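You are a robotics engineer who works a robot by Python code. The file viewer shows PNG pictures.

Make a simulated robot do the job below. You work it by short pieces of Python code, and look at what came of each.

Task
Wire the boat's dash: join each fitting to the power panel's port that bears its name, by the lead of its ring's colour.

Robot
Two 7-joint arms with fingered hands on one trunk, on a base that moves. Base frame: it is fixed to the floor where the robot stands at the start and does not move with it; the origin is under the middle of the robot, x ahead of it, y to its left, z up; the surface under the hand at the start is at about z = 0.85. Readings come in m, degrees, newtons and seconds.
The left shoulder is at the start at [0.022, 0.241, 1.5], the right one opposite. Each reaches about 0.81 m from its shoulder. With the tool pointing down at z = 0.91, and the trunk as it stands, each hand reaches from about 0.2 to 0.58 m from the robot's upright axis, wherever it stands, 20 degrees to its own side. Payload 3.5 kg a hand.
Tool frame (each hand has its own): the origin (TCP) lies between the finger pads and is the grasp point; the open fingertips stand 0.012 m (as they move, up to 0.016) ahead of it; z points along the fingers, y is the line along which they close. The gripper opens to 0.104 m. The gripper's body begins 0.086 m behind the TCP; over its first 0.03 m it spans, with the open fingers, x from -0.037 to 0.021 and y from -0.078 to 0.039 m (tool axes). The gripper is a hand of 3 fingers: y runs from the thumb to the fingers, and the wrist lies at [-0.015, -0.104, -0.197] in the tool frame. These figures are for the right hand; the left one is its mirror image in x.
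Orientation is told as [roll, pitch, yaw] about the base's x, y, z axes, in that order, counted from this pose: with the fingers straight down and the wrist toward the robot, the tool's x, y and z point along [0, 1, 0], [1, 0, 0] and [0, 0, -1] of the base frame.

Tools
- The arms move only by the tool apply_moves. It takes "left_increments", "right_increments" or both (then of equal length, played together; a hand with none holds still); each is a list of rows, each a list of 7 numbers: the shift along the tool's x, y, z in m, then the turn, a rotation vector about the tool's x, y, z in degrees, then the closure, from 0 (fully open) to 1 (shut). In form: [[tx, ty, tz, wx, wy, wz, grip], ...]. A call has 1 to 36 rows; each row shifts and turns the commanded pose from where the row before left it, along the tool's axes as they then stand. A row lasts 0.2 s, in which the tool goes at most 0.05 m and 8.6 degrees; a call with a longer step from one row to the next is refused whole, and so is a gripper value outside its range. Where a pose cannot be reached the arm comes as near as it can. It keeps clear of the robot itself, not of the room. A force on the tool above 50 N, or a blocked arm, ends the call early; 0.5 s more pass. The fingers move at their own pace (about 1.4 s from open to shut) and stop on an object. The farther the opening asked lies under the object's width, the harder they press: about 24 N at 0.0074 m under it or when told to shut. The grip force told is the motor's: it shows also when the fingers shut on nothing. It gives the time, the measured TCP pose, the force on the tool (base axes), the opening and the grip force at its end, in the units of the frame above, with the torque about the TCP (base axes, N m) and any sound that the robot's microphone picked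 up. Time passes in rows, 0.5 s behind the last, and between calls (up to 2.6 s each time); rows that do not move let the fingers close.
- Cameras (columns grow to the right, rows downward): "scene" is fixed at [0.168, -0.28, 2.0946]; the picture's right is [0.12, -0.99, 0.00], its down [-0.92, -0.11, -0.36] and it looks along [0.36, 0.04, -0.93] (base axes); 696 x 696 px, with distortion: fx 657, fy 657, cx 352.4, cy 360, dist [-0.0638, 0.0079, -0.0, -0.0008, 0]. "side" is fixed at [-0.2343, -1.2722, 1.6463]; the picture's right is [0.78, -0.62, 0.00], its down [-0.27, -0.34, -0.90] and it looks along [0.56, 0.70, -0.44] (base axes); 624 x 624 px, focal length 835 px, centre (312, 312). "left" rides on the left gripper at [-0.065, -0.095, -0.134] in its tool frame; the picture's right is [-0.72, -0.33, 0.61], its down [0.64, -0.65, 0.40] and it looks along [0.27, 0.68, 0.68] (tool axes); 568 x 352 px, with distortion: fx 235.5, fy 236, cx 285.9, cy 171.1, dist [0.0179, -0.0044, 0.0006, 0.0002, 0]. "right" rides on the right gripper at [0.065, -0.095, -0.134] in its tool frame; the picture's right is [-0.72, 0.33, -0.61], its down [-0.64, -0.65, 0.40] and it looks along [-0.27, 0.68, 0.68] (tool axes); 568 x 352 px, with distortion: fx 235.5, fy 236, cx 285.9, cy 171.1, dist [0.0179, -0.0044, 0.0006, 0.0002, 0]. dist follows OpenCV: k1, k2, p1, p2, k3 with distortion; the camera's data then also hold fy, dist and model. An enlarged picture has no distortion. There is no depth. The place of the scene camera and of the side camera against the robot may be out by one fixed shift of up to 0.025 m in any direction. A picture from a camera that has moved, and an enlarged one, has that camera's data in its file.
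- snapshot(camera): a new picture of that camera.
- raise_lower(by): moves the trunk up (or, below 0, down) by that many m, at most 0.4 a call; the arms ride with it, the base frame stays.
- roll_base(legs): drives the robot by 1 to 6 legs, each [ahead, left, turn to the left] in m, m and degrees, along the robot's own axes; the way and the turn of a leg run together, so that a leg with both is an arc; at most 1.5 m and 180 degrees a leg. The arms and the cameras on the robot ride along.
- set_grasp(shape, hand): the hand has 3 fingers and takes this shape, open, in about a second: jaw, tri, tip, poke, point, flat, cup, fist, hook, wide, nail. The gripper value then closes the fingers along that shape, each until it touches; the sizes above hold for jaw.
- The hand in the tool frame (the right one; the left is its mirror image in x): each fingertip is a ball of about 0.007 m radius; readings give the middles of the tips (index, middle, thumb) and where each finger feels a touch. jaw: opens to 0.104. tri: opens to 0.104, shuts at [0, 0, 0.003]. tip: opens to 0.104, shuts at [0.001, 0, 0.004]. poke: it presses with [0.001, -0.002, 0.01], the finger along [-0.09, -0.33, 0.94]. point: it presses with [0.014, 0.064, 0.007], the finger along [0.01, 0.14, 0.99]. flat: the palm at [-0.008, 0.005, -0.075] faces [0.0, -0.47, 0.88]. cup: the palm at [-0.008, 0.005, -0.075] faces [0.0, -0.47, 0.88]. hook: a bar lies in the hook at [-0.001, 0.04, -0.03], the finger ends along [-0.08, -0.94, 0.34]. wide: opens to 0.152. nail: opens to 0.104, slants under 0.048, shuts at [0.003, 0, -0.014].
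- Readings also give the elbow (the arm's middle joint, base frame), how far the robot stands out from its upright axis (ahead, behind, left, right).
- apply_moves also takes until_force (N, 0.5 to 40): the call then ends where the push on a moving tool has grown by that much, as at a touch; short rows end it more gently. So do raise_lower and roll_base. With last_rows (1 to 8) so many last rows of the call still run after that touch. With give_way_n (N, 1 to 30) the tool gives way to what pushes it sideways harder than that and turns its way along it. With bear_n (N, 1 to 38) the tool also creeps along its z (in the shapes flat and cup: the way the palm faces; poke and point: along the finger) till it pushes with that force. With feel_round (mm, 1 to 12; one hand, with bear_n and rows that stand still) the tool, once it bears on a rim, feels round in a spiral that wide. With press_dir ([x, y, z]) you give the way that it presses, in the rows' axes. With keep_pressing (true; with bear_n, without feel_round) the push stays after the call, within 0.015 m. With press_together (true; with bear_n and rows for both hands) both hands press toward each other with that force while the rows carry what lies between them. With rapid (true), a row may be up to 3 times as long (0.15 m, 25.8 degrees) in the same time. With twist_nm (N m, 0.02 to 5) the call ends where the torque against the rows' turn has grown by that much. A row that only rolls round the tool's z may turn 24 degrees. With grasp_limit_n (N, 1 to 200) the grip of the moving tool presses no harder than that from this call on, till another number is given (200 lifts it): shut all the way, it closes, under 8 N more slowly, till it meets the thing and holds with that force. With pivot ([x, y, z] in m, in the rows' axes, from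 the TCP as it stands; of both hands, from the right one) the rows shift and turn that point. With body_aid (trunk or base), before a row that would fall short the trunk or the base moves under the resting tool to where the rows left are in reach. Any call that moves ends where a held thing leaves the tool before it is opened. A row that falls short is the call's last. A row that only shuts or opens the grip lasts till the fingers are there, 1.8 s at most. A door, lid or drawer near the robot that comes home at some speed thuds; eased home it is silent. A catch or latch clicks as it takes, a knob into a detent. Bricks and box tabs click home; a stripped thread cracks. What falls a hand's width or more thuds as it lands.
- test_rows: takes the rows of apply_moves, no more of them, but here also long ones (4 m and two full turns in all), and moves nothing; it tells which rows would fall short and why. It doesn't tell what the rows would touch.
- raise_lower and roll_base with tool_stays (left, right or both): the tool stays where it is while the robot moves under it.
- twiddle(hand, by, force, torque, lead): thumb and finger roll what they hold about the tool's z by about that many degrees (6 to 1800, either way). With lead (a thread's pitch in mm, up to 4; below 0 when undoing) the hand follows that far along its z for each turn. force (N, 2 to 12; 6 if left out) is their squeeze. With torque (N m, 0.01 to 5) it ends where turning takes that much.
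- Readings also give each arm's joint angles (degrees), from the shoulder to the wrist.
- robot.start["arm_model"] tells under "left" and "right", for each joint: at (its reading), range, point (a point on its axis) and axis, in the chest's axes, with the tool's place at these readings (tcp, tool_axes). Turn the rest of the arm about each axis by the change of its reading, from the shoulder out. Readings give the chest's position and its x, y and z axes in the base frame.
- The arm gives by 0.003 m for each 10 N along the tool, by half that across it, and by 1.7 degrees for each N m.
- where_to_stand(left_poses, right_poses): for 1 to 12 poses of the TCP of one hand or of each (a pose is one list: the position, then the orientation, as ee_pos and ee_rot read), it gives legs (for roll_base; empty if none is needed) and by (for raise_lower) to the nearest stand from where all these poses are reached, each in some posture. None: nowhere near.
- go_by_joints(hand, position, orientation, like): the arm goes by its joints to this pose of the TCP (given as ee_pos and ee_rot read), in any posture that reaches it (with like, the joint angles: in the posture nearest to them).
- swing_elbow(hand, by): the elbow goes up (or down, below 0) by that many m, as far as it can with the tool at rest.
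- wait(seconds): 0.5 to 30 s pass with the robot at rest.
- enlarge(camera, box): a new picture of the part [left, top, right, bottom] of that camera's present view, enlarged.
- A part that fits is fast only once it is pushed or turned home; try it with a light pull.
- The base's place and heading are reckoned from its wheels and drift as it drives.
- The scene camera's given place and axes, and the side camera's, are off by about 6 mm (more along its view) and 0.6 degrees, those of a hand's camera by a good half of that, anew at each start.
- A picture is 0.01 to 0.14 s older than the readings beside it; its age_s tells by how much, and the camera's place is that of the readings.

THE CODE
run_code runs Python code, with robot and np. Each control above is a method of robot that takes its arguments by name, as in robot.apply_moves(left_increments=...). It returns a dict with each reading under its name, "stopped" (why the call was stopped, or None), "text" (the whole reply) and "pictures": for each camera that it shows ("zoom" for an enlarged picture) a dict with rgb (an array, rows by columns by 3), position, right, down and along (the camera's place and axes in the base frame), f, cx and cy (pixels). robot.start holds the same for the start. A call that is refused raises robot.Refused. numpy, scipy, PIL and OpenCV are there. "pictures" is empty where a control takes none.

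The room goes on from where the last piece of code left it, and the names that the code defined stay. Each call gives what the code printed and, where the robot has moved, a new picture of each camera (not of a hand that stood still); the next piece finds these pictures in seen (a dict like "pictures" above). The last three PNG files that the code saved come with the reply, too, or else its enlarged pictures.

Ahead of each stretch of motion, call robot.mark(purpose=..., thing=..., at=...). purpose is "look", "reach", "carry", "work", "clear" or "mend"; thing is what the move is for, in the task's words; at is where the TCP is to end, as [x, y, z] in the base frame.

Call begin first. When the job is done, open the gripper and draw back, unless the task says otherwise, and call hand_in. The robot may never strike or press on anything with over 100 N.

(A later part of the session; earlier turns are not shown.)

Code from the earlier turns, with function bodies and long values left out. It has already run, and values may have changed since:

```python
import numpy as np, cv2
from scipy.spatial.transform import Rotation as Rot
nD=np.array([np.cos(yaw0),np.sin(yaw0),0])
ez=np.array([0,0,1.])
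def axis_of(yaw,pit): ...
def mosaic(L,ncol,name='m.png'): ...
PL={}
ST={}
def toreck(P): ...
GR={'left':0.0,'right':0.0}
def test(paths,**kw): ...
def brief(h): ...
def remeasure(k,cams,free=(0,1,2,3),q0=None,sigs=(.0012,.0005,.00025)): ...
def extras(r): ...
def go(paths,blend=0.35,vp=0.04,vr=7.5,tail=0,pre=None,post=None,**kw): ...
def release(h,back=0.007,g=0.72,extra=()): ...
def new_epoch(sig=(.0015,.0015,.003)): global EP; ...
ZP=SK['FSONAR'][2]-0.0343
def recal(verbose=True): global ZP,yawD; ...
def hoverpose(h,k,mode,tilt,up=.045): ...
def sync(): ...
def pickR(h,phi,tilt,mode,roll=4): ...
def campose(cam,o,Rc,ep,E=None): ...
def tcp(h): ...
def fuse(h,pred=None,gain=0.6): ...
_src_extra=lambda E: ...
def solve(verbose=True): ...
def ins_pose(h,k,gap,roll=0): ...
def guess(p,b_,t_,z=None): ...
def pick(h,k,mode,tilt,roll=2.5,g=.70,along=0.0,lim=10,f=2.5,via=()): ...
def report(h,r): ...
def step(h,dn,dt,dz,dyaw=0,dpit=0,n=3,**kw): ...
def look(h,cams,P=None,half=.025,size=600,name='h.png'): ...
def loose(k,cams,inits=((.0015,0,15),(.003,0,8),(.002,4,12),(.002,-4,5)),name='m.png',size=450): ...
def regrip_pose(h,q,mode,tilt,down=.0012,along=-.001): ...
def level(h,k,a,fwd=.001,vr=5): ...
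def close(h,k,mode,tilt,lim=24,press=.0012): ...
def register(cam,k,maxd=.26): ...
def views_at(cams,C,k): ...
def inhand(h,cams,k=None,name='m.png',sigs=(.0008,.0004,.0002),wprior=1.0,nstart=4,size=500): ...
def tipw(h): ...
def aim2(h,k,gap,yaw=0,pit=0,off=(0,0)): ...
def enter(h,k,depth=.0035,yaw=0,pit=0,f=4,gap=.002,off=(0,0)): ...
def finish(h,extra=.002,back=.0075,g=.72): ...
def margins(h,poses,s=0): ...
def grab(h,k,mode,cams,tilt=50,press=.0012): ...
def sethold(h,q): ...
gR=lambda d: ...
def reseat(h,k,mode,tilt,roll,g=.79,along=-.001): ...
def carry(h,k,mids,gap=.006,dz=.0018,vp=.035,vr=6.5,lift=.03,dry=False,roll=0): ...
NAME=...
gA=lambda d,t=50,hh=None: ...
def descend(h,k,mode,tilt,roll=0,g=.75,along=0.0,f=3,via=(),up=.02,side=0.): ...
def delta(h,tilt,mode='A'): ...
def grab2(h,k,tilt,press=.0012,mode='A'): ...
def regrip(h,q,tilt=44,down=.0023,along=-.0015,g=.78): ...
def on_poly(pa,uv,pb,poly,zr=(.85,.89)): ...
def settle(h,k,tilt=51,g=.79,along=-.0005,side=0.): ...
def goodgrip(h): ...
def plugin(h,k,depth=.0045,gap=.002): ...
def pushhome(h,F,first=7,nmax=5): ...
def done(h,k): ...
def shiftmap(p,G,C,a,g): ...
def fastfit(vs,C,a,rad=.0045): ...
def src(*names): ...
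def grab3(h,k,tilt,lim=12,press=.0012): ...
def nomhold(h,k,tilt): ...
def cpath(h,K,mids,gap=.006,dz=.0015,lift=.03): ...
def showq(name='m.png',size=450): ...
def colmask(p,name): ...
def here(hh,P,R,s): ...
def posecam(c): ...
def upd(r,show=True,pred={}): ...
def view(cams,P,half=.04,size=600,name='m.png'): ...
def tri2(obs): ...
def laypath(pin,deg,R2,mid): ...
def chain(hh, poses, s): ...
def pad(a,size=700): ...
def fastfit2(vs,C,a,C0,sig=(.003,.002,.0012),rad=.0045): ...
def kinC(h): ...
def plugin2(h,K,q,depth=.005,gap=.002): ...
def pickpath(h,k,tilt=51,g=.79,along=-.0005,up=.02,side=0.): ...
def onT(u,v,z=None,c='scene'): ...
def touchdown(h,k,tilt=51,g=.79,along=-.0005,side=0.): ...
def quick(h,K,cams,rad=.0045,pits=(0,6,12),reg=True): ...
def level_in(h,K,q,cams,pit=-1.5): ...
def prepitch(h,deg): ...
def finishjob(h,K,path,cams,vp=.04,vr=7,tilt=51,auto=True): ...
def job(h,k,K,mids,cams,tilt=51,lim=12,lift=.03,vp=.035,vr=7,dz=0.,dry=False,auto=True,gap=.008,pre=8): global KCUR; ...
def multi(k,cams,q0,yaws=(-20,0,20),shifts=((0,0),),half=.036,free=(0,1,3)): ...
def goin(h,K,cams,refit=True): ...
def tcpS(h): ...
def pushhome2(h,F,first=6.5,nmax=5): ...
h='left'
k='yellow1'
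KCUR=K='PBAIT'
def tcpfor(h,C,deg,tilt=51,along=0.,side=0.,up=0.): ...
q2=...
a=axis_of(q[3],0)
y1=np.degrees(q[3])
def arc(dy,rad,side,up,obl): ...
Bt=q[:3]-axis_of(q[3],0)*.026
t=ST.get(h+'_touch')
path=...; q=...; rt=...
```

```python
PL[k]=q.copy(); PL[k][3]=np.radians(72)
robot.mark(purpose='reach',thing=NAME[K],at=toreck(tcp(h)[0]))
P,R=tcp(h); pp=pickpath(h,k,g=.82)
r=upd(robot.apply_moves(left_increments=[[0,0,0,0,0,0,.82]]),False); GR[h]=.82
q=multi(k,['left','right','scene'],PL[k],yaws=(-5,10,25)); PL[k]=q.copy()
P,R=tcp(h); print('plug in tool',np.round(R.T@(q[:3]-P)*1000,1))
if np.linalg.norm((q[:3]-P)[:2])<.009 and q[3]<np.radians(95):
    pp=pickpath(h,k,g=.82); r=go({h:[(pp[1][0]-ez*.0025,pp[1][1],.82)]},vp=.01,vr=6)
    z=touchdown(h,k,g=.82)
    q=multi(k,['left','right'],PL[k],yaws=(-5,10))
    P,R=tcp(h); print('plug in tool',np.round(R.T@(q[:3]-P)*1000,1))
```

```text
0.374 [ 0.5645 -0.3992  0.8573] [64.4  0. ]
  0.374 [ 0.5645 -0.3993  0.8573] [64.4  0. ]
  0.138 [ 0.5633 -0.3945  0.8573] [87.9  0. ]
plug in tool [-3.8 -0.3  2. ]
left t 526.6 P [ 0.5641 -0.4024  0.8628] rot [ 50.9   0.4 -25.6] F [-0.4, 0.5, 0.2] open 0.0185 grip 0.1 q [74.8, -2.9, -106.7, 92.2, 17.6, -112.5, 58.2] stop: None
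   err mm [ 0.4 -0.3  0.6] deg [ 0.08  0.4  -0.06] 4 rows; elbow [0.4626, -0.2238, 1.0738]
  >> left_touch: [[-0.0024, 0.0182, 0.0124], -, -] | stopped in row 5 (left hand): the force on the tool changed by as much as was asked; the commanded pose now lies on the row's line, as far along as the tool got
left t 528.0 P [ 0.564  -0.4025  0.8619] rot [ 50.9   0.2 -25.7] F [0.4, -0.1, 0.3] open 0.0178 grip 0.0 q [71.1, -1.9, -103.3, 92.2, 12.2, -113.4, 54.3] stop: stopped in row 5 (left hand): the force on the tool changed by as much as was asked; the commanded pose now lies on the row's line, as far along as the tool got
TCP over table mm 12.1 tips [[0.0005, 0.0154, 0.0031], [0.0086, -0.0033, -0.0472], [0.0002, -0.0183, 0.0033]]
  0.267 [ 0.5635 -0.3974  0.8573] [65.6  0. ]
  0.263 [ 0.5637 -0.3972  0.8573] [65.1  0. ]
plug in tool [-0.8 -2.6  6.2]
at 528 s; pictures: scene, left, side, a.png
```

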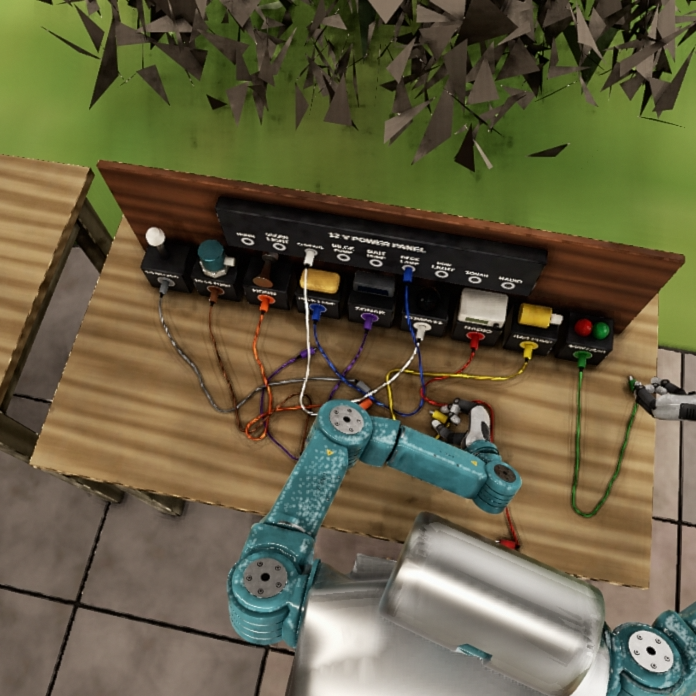

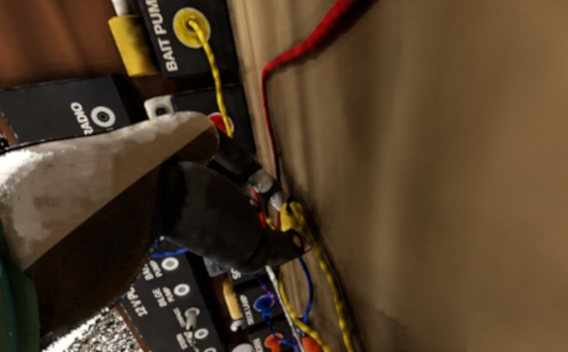

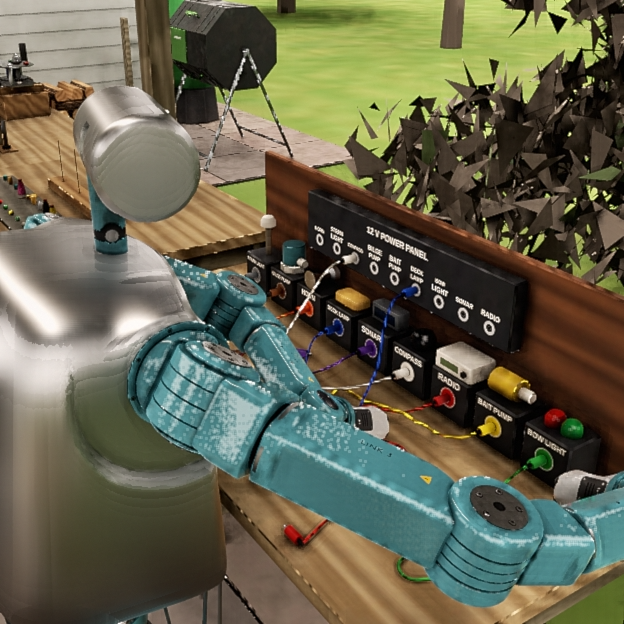

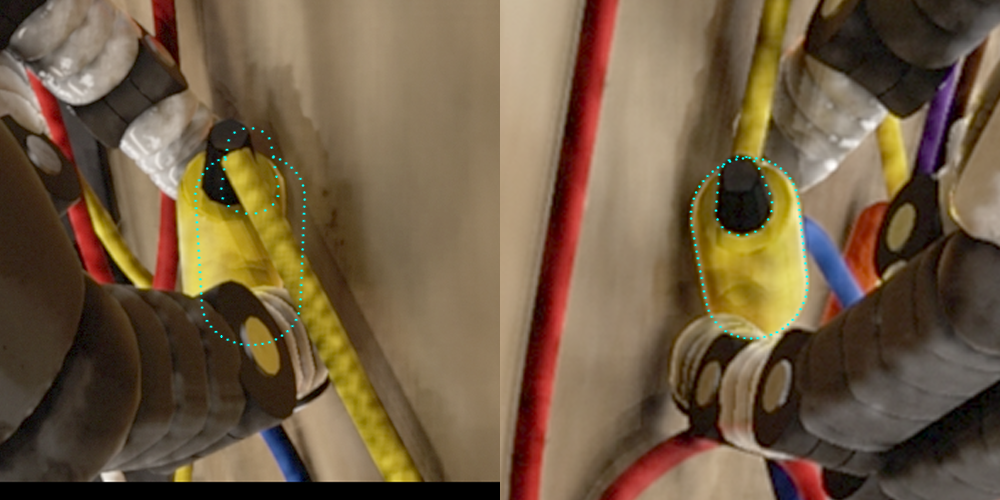

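```python
PL[k]=np.r_[.5642,-.3992,ZP,np.radians(65),0]
print(job(h,k,K,[((.60,-.36,.99),45),((.68,-.26,1.06),10,47)],['left','scene','side'],auto=True))
```

```text
14 rows: every row is in reach | left fingertips at the last pose, as now bent (base frame): [[0.767, -0.262, 1.024], [0.74, -0.241, 1.067], [0.769, -0.228, 1.024]]
  >> left_mean force: [1.29, -0.9, 4.12] | left_touch: [[-0.0014, 0.0112, 0.0078], -, [0.0005, -0.0076, 0.0042]] | right_mean force: [-0.04, 0.29, 0.1]
left t 529.0 P [ 0.5641 -0.4027  0.8614] rot [ 51.    0.  -25.7] F [1.8, 0.3, 8.1] open 0.0039 grip 12.3 q [71.1, -2.0, -103.4, 92.1, 12.0, -113.4, 54.4] stop: None
touch down 4.1 tips down 2.5
[[-0.0013, 0.0121, 0.0042], [0.0091, -0.0033, -0.0496], [0.0005, -0.0121, 0.0029]] [[-0.0014, 0.0112, 0.0078], None, [0.0005, -0.0076, 0.0042]]
  >> left_touch: [[0.0, 0.0068, 0.0047], -, [-0.0001, -0.0072, 0.0041]]
left t 532.6 P [ 0.7636 -0.2419  1.0259] rot [ 43.1   0.1 -94.5] F [0.0, -0.4, -0.3] open 0.0036 grip 5.0 q [101.2, 49.9, -98.7, 87.4, 108.6, -31.3, -77.0] stop: None
   err mm [-1.2  1.8 -2.1] deg [ 0.09 -0.11  0.36] 15 rows; elbow [0.4259, 0.0331, 1.2077]
[[-0.0012, 0.0111, 0.0041], [0.0079, -0.0021, -0.0584], [0.0001, -0.0132, 0.0038]] [[0.0, 0.0068, 0.0047], None, [-0.0001, -0.0072, 0.0041]]
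touch down 3.2 tips down 3.3
 reg left [0.  0.  0.1] [('PBILGE', [0.1, 0.0, 0.1], 0.43)]
fit 0.279 tip-socket [-8.7  1.4 -5.8] yaw,pitch off [-0.6 -6.4] vs fingers [ 0.8 -0.7 -1.4] t 532.6
fit 0.279 tip-socket [-8.7  1.4 -5.9] yaw,pitch off [-0.6 -6.6] vs fingers [ 0.8 -0.7 -1.5] t 532.6
fit 0.279 tip-socket [-8.7  1.4 -5.8] yaw,pitch off [-0.7 -6.4] vs fingers [ 0.7 -0.7 -1.4] t 532.6
  >> left_touch: [[0.0002, 0.0064, 0.0054], -, [-0.0006, -0.008, 0.0041]]
left t 533.8 P [ 0.7673 -0.244   1.028 ] rot [ 48.6  -0.3 -94.6] F [-0.4, 0.3, -1.0] open 0.0039 grip 5.5 q [100.2, 51.4, -99.3, 90.4, 103.7, -25.0, -75.9] stop: None
   err mm [ 0.2 -0.3 -1.1] deg [-0.31  0.23 -0.41] 5 rows; elbow [0.4208, 0.0402, 1.2057]
[[-0.0012, 0.0111, 0.0041], [0.0077, -0.0025, -0.0568], [0.0001, -0.0132, 0.0038]] [[0.0002, 0.0064, 0.0054], None, [-0.0006, -0.008, 0.0041]]
touch down 3.3 tips down 3.0
fit 0.280 tip-socket [-3.9 -0.2 -1.8] yaw,pitch off [-0.9 -1.2] vs fingers [ 0.3 -0.4 -1.5] t 533.8
F n,t,z [-3.42 -0.24 -0.26] T [0.02, 0.0, -0.02] TCP [-24.7  -0.4   4.6] rot [50.0, -0.1, -94.3] grip 11.8 [[0.0003, 0.0071, 0.0054], None, [0.0005, -0.0064, 0.0035]] None []
touch down 2.6 tips down 3.0
F n,t,z [-10.3   -0.7    0.02] T [0.02, 0.05, 0.02] TCP [-20.8  -1.2   4.6] rot [49.7, 0.1, -94.5] grip 24.2 [[-0.0011, 0.0073, 0.0049], None, [0.0003, -0.0081, 0.0041]] None []
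F n,t,z [-9.36 -1.   -0.21] T [0.0, 0.0, -0.01] TCP [-17.7  -0.6   4.7] rot [49.7, 0.1, -94.5] grip 24.3 [[-0.0011, 0.0078, 0.0054], None, [-0.0012, -0.0072, 0.0042]] None ['heard: snap']
left t 542.0 P [ 0.7802 -0.2449  1.0289] rot [ 50.1  -0.  -94.2] F [0.2, 0.6, 0.5] open 0.0285 grip 0.1 q [99.1, 50.2, -98.0, 88.2, 103.2, -24.7, -77.1] stop: None
done
at 542 s; pictures: scene, left, side, m.png
```

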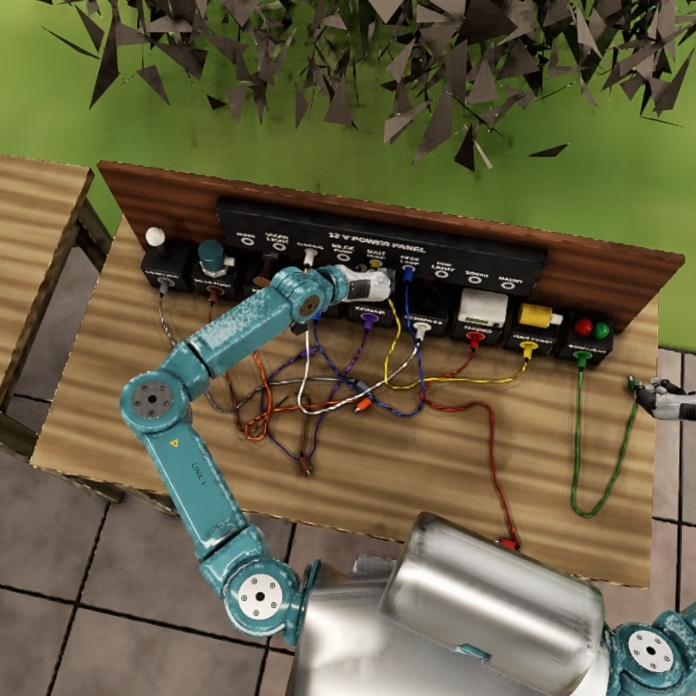

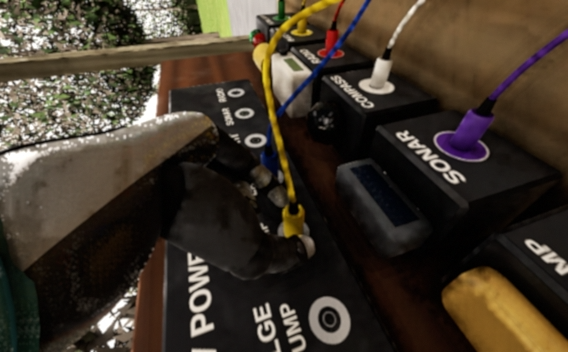

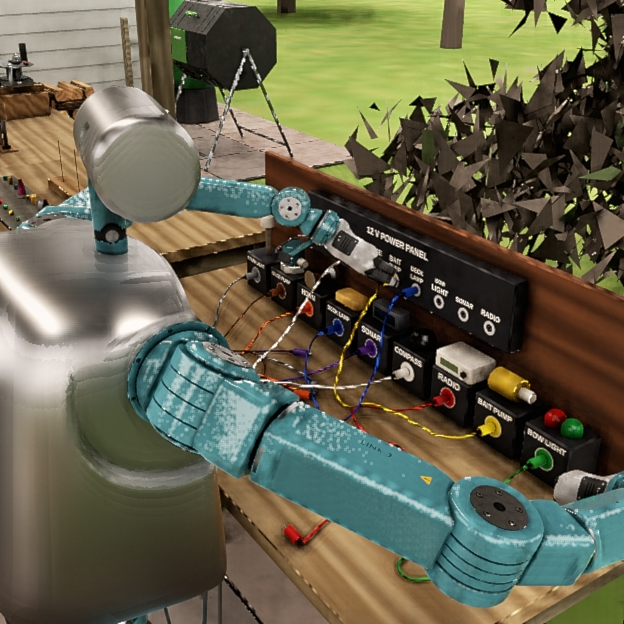

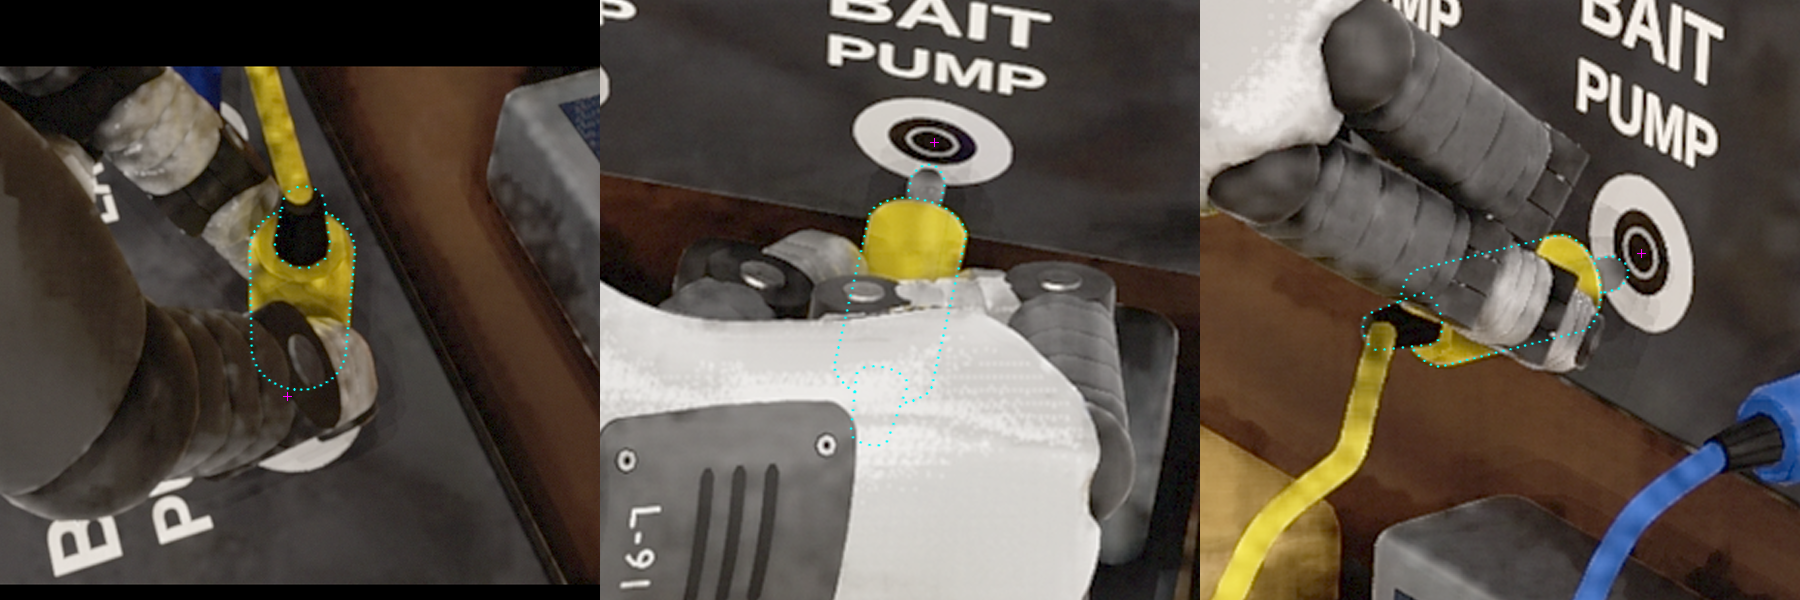

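```python
h='right';k='green2';KCUR=K='PBOW'
q,o=remeasure(k,['right'],free=(0,1,3)); print(PL[k]); PL[k][:2]=(PL[k][:2]+q[:2])/2
PL_,RL_=tcp('left')
pl=[(PL_-nD*.028+ez*.03,RL_,.76),(np.array([.665,-.15,1.10]),gA(15,48,'left'),.79)]
pr=pickpath(h,k,up=.02)
rt=test({'left':pl,'right':pr},vp=.03,vr=6)
if 'every row' in rt['text']:
    robot.mark(purpose='reach',thing=NAME[K],at=toreck(PL[k][:3]))
    r=go({'left':pl,'right':pr},vp=.03,vr=6,blend=.25)
    z=touchdown(h,k)
    if z<.0125: print(job(h,k,K,[((.63,-.68,.99),8),((.67,-.47,1.06),-3,48)],['right','scene','left'],auto=True,pre=5))
```

```text
green2 ['right'] [ 0.6651 -0.7868  0.8573] [21.  0.] score 0.39 moved mm [-3.3  1.2  0. ]
[ 0.6684 -0.788   0.8573  0.3405  0.    ]
8 rows: every row is in reach | left fingertips at the last pose, as now bent (base frame): [[0.675, -0.173, 1.098], [0.636, -0.156, 1.139], [0.662, -0.129, 1.098]] | right fingertips at the last pose, as now bent (base frame): [[0.663, -0.774, 0.862], [0.638, -0.806, 0.901], [0.675, -0.809, 0.863]]
left t 544.1 P [ 0.6638 -0.1486  1.1022] rot [ 48.   -0.1 -74.7] F [-0.1, 0.9, -0.7] open 0.0234 grip 0.2 q [116.6, 75.7, -101.7, 123.5, 68.5, -41.3, -26.2] stop: None
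   err mm [-1.2  1.4  2.2] deg [-0.1  -0.03  0.28] 8 rows; elbow [0.3158, 0.1169, 1.2256]
right t 544.1 P [ 0.6639 -0.7887  0.8647] rot [-50.9   0.1 109.4] F [0.2, 0.0, 0.0] open 0.0235 grip 0.0 q [60.9, 50.7, -62.3, 50.1, 137.0, -67.2, -159.5] stop: None
   err mm [ 0.1 -1.   0. ] deg [-0.13  0.06 -0.13] 8 rows; elbow [0.3063, -0.8688, 1.084]
  >> right_touch: [-, -, [0.0026, -0.0218, 0.0114]] | stopped in row 6 (right hand): the force on the tool changed by as much as was asked; the commanded pose now lies on the row's line, as far along as the tool got
right t 545.8 P [ 0.6642 -0.788   0.8613] rot [-50.9   0.1 109.4] F [-0.1, 0.4, 0.1] open 0.0212 grip 0.2 q [60.4, 50.3, -62.0, 49.7, 136.9, -67.1, -159.9] stop: stopped in row 6 (right hand): the force on the tool changed by as much as was asked; the commanded pose now lies on the row's line, as far along as the tool got
TCP over table mm 11.5 tips [[0.0, 0.0195, 0.0049], [-0.0095, -0.0043, -0.0463], [-0.001, -0.019, 0.0031]]
18 rows: every row is in reach | right fingertips at the last pose, as now bent (base frame): [[0.761, -0.351, 1.023], [0.728, -0.372, 1.066], [0.756, -0.389, 1.025]]
  >> left_mean force: [-0.13, 0.12, 0.01] | right_mean force: [0.16, 0.8, 2.16] | right_touch: [[0.0019, 0.009, 0.0066], -, [-0.0004, -0.0073, 0.0015]]
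right t 546.9 P [ 0.6638 -0.7877  0.8608] rot [-51.    0.1 109.5] F [-0.3, 1.3, 2.9] open 0.0162 grip 12.1 q [60.3, 50.2, -61.9, 49.6, 137.0, -67.2, -160.0] stop: None
touch down 3.1 tips down 2.4
[[0.0014, 0.01, 0.0032], [-0.0089, -0.0027, -0.0541], [0.0004, -0.0144, 0.0023]] [[0.0019, 0.009, 0.0066], None, [-0.0004, -0.0073, 0.0015]]
  >> right_touch: [[0.0011, 0.0067, 0.0033], -, [0.0011, -0.0075, 0.0027]]
right t 551.1 P [ 0.7547 -0.3659  1.0273] rot [-46.   -0.2  85.5] F [-0.1, 0.5, 0.2] open 0.0118 grip 5.5 q [86.6, 8.8, -77.7, 73.4, 57.2, -43.0, -36.6] stop: None
   err mm [ 0.2  0.6 -0.6] deg [ 0.2  -0.02  0.35] 19 rows; elbow [0.447, -0.6827, 1.1441]
[[0.0004, 0.0109, 0.0034], [-0.0089, -0.0016, -0.0588], [0.0012, -0.0144, 0.0031]] [[0.0011, 0.0067, 0.0033], None, [0.0011, -0.0075, 0.0027]]
touch down 2.9 tips down 2.8
 reg right [ 0.4 -1.2  1.1] [('PSONAR', [1.4, -1.2, 0.9], 0.5)]
 reg left [ 0.7  0.8 -0.2] [('PBOW', [0.6, 1.1, -0.2], 0.53), ('PDECK', [0.5, 0.9, -0.1], 0.37)]
fit 0.236 tip-socket [-5.9 -0.3 -4.4] yaw,pitch off [ 0.1 -4.6] vs fingers [ 1.6  0.9 -3.4] t 551.1
fit 0.236 tip-socket [-5.9 -0.4 -4.4] yaw,pitch off [ 0.1 -4.6] vs fingers [ 1.6  0.8 -3.4] t 551.1
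fit 0.234 tip-socket [-5.8 -0.5 -4.5] yaw,pitch off [-0.  -4.9] vs fingers [ 1.7  0.7 -3.4] t 551.1
  >> right_touch: [[0.0008, 0.0051, 0.0042], -, [0.0012, -0.0079, 0.0027]]
right t 552.0 P [ 0.756  -0.3658  1.0291] rot [-50.   -0.2  85. ] F [0.3, -0.4, 0.4] open 0.0116 grip 5.7 q [85.5, 9.7, -78.1, 76.4, 50.0, -41.9, -32.5] stop: None
   err mm [ 0.4 -0.2 -0.6] deg [ 0.02 -0.07 -0.48] 4 rows; elbow [0.4423, -0.6879, 1.1416]
[[0.0004, 0.0109, 0.0034], [-0.009, -0.0021, -0.0577], [0.0012, -0.0144, 0.0031]] [[0.0008, 0.0051, 0.0042], None, [0.0012, -0.0079, 0.0027]]
touch down 3.0 tips down 2.7
fit 0.218 tip-socket [-5.  -1.9  1. ] yaw,pitch off [-2.6  1.2] vs fingers [-1.3  0.3 -2.1] t 552.0
F n,t,z [-4.26 -0.94  0.28] T [0.01, 0.01, -0.04] TCP [-24.    2.1   3.9] rot [-48.7, 0.1, 86.8] grip 12.1 [[0.0017, 0.0072, 0.0046], None, [0.0011, -0.0088, 0.0032]] None []
touch down 3.6 tips down 3.5
F n,t,z [-11.78  -0.38   0.41] T [0.03, 0.03, -0.04] TCP [-20.7   3.9   5.1] rot [-48.5, 0.1, 87.0] grip 24.1 [[0.0012, 0.0072, 0.0035], None, [0.0022, -0.0079, 0.0023]] None []
F n,t,z [-12.54   1.02   0.37] T [0.03, 0.05, 0.07] TCP [-20.6   3.5   4.7] rot [-48.4, 0.0, 87.2] grip 24.5 [[0.001, 0.0071, 0.0024], None, [0.0027, -0.0084, 0.0018]] None []
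F n,t,z [-8.66  0.95  0.04] T [-0.01, 0.0, -0.02] TCP [-18.4   0.9   3.6] rot [-48.5, -0.1, 87.1] grip 24.2 [[0.0011, 0.0071, 0.0039], None, [-0.0005, -0.0079, 0.0023]] None ['heard: snap']
right t 560.3 P [ 0.7692 -0.3704  1.0268] rot [-48.7   0.1  86.8] F [0.2, -0.3, -0.6] open 0.0289 grip 0.2 q [86.5, 8.5, -77.9, 70.2, 59.0, -39.8, -42.0] stop: None
done
at 560 s; pictures: scene, right, left, side, m.png
```

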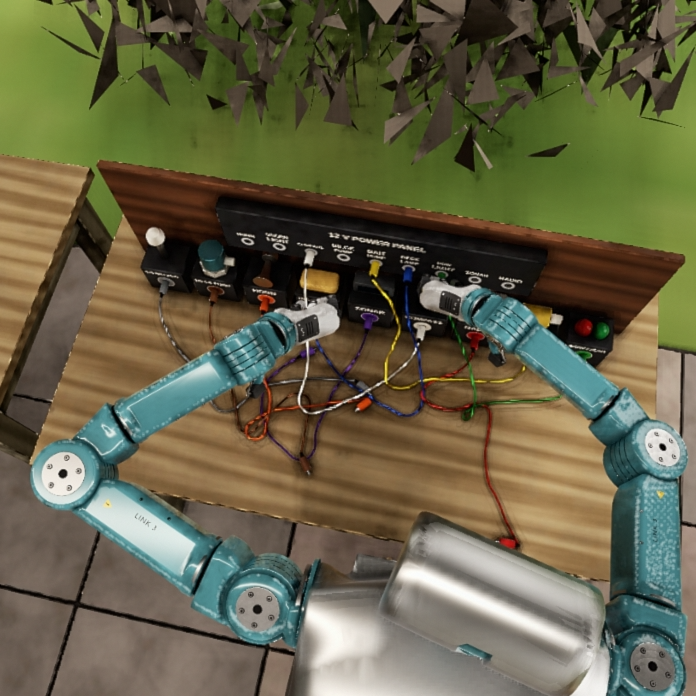

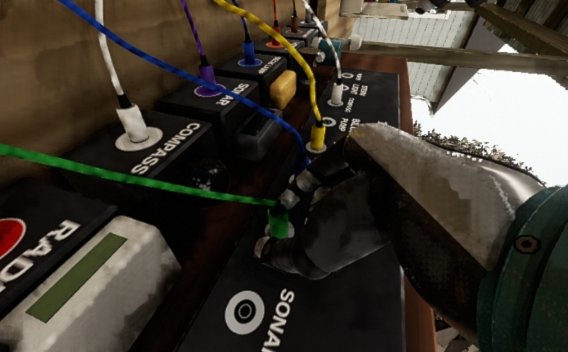

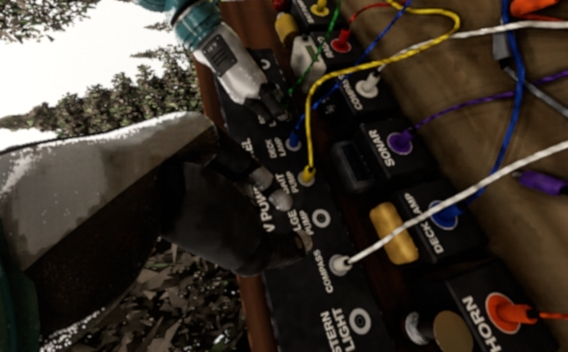

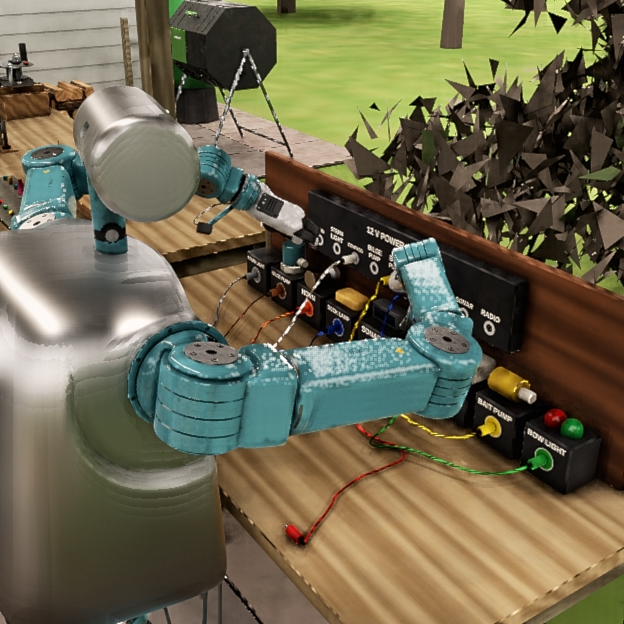

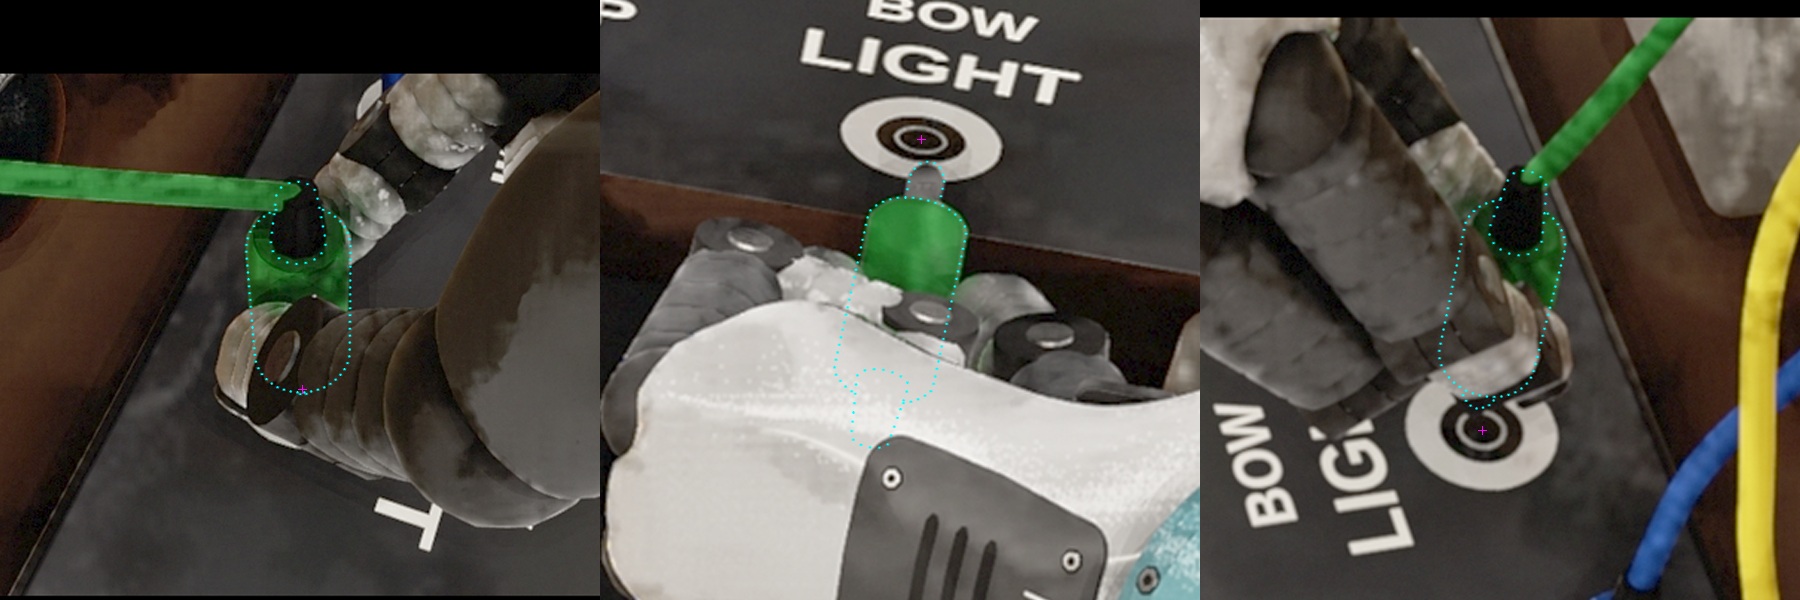

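```python
h='right';k='red2';KCUR=K='PRADIO'
q,o=remeasure(k,['side','scene'],free=(0,1,3)); PL[k]=q; mosaic(o,2)
P,R=tcp(h); yr=np.degrees(q[3])
for mids in [[((.60,-.55,1.05),25,50),((.43,-.60,.95),75,51)],[((.63,-.60,1.04),30,50),((.48,-.66,.94),85,51)],[((.62,-.52,1.04),45,50),((.50,-.56,.94),90,51)]]:
    pr=[(P-nD*.028+ez*.03,R,.76)]+[(np.array(p),gA(d,t),.79) for p,d,t in mids]+pickpath(h,k,up=.03)
    rt=test({h:pr},vp=.04,vr=7)
    if 'every row' in rt['text']: break
```

```text
red2 ['side', 'scene'] [ 0.3353 -0.5379  0.8573] [85.1  0. ] score 0.39 moved mm [ 2.4 -0.5  0. ]
20 rows: every row is in reach | right fingertips at the last pose, as now bent (base frame): [[0.315, -0.539, 0.862], [0.338, -0.576, 0.901], [0.36, -0.543, 0.862]]
at 560 s; pictures: scene, side, m.png
```

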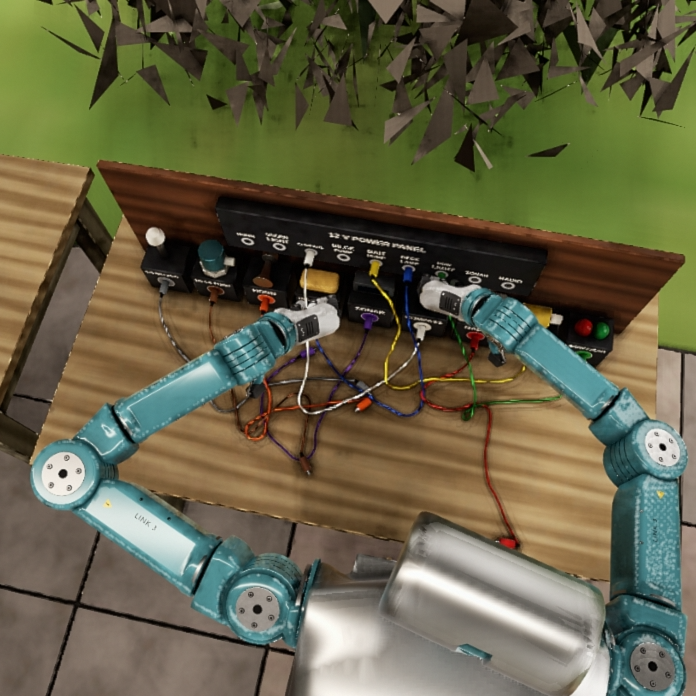

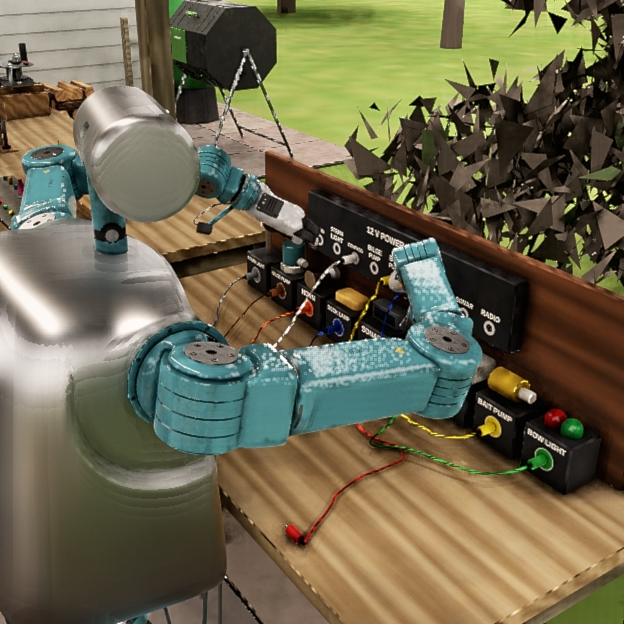

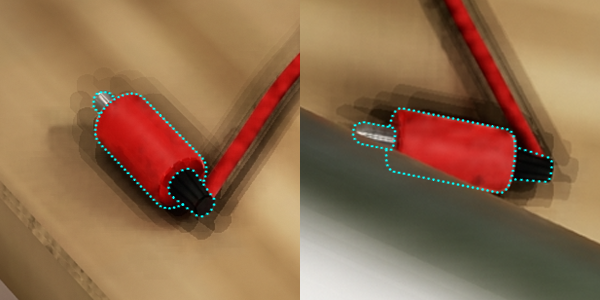

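```python
robot.mark(purpose='reach',thing=NAME[K],at=toreck(PL[k][:3]))
r=go({h:pr[:-1]+pickpath(h,k,up=.016)[:1]},vp=.04,vr=7,tail=1)
q2,o2=remeasure(k,['right'],free=(0,1,3)); mosaic([cv2.resize(x,(500,500)) for x in o2],1,'a.png')
if np.linalg.norm(q2[:2]-PL[k][:2])<.004:
    PL[k][:2]=(PL[k][:2]+q2[:2])/2
    r=go({h:pickpath(h,k)[1:]},vp=.01); z=touchdown(h,k)
    print(job(h,k,K,[((.46,-.56,.96),62),((.64,-.52,1.05),15,49)],['right','scene','left'],dry=True,pre=3))
    view(['right','side'],PL[k][:3],.035,600)
```

```text
right t 564.7 P [ 0.335  -0.5402  0.875 ] rot [-51.4   0.3 175.3] F [-0.4, -0.1, 0.2] open 0.019 grip 0.1 q [49.6, 60.9, -72.8, 119.4, 119.7, -72.6, -157.3] stop: None
   err mm [ 0.5  0.5 -0.2] deg [ 0.37 -0.33  0.14] 21 rows; elbow [0.2456, -0.898, 1.0785]
red2 ['right'] [ 0.3351 -0.5403  0.8573] [86.3  0. ] score 0.3 moved mm [-0.1 -2.4  0. ]
right t 565.6 P [ 0.3342 -0.5415  0.8645] rot [-50.7  -0.1 174.8] F [1.3, 0.6, -0.1] open 0.019 grip 0.1 q [48.7, 60.5, -73.3, 118.3, 118.7, -72.2, -157.7] stop: None
   err mm [-0.1  0.4 -0.2] deg [-0.29  0.13 -0.36] 3 rows; elbow [0.2454, -0.8968, 1.075]
  >> stopped in row 5 (right hand): the force on the tool changed by as much as was asked; the commanded pose now lies on the row's line, as far along as the tool got
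right t 567.1 P [ 0.3342 -0.543   0.8604] rot [-50.7  -0.1 174.8] F [0.4, 0.2, 1.0] open 0.0247 grip 0.0 q [48.1, 60.5, -73.3, 117.8, 118.5, -72.2, -158.4] stop: stopped in row 5 (right hand): the force on the tool changed by as much as was asked; the commanded pose now lies on the row's line, as far along as the tool got
TCP over table mm 10.6 tips [[0.0004, 0.0186, 0.0035], [-0.0087, -0.0052, -0.0476], [-0.0014, -0.019, 0.0025]]
18 rows: every row is in reach | right fingertips at the last pose, as now bent (base frame): [[0.749, -0.474, 1.024], [0.716, -0.494, 1.065], [0.745, -0.511, 1.026]]
unreach
at 567 s; pictures: scene, right, side, a.png, m.png
```

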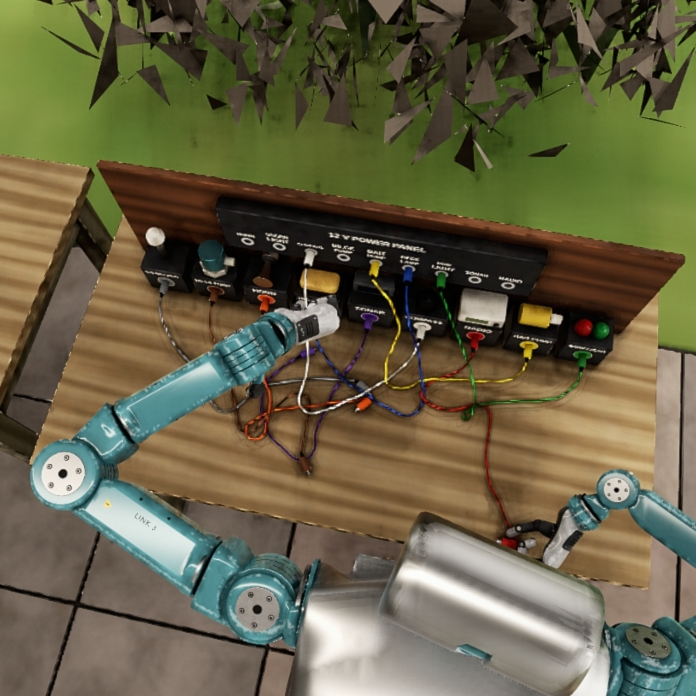

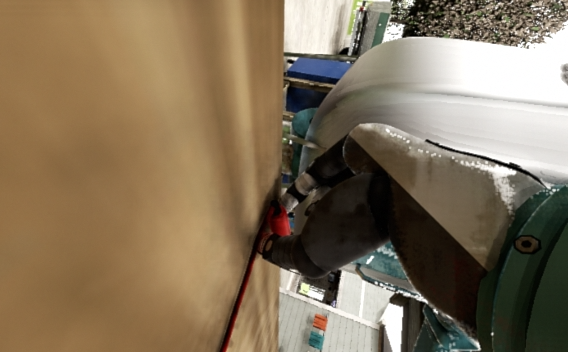

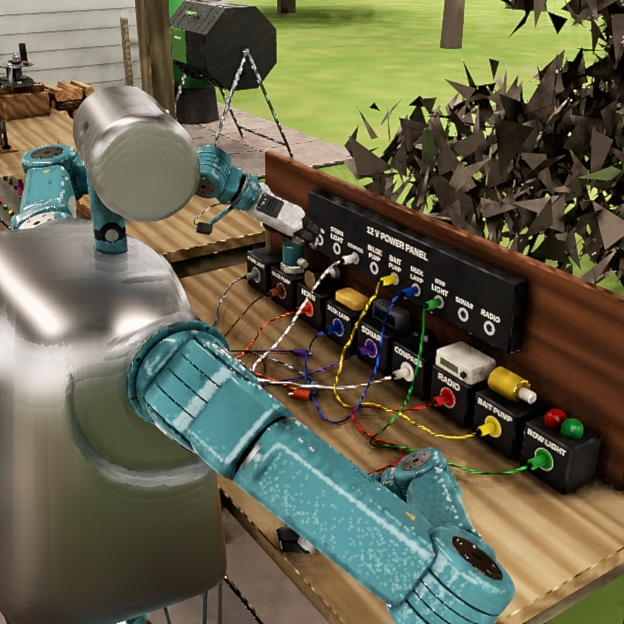

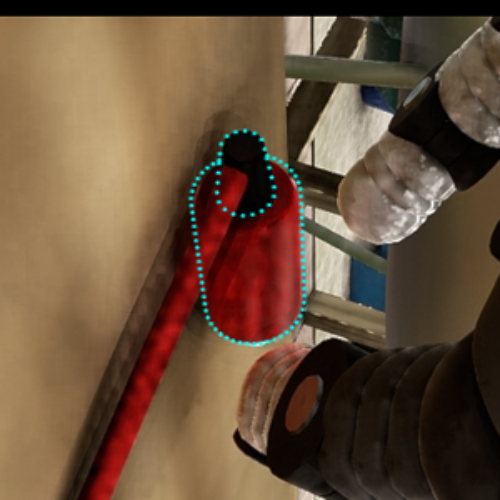

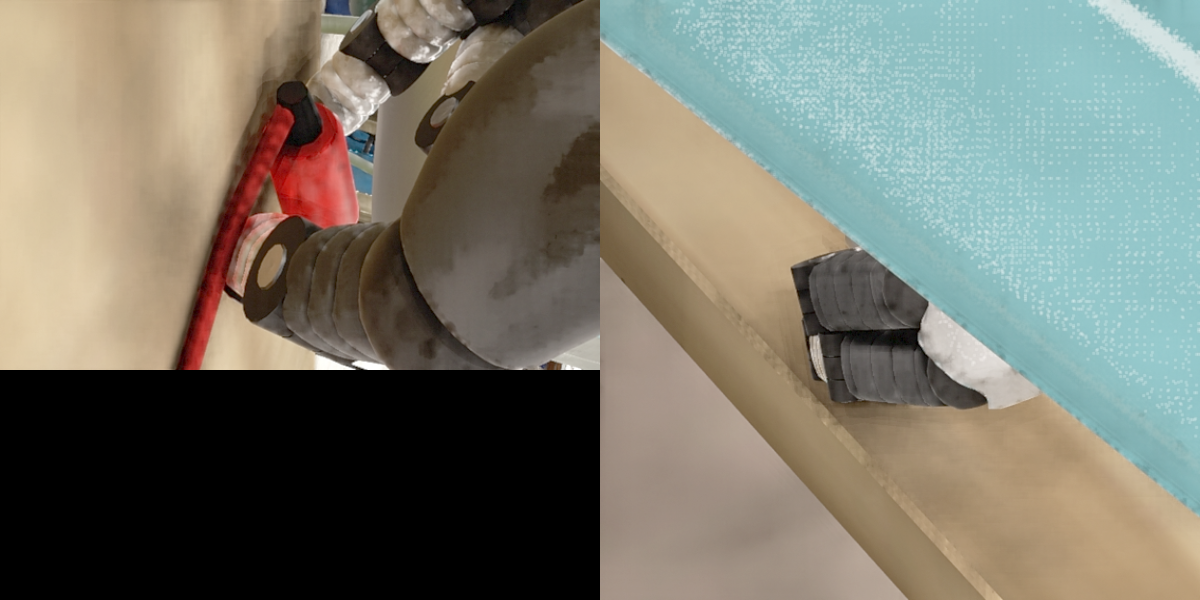

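```python
q=multi(k,['right','scene'],np.r_[PL[k][:2],ZP+.002,PL[k][3],.2],yaws=(-6,6),free=(0,1,2,3,4))
P,R=tcp(h); a=axis_of(PL[k][3],0)
r=go({h:[(P+ez*.004+a*.001,R,.79),(P+ez*.003+a*.0062,R,.79)]},vp=.004,blend=.15)
P,R=tcp(h); n=5
r=upd(robot.apply_moves(right_increments=[[*map(float,R.T@(-ez*.0012)),0,0,0,.79]]*n,until_force=3),False); extras(r); brief(h)
q=multi(k,['right','scene'],np.r_[PL[k][:2],ZP+.001,PL[k][3],.1],yaws=(-6,6),free=(0,1,2,3,4))
P,R=tcp(h); print('plug in tool',np.round(R.T@(q[:3]-P)*1000,1))
```

```text
0.324 [ 0.3345 -0.5402  0.8596] [84.8  9.9]
  0.324 [ 0.3345 -0.5402  0.8596] [84.8  9.9]
right t 568.6 P [ 0.3348 -0.5367  0.8635] rot [-50.7  -0.1 174.8] F [0.0, -0.2, -0.2] open 0.0197 grip 0.1 q [48.4, 59.7, -73.2, 118.3, 118.1, -71.8, -157.0] stop: None
   err mm [-0.   0.2  0.1] deg [0. 0. 0.] 4 rows; elbow [0.2465, -0.8938, 1.0703]
  >> right_touch: [-, -, [0.003, -0.0218, 0.0129]] | stopped in row 5 (right hand): the force on the tool changed by as much as was asked; the commanded pose now lies on the row's line, as far along as the tool got
right t 570.1 P [ 0.3342 -0.536   0.8599] rot [-50.7  -0.1 174.8] F [-0.7, 1.0, 0.6] open 0.0224 grip 0.1 q [48.1, 59.5, -73.3, 118.0, 117.9, -71.7, -157.3] stop: stopped in row 5 (right hand): the force on the tool changed by as much as was asked; the commanded pose now lies on the row's line, as far along as the tool got
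  0.243 [ 0.3348 -0.5384  0.856 ] [ 84.7 -11.5]
  0.240 [ 0.3348 -0.5381  0.8568] [85.8 -7.3]
plug in tool [ 4.5 -0.8  0.6]
at 570 s; pictures: scene, right, side, a.png
```

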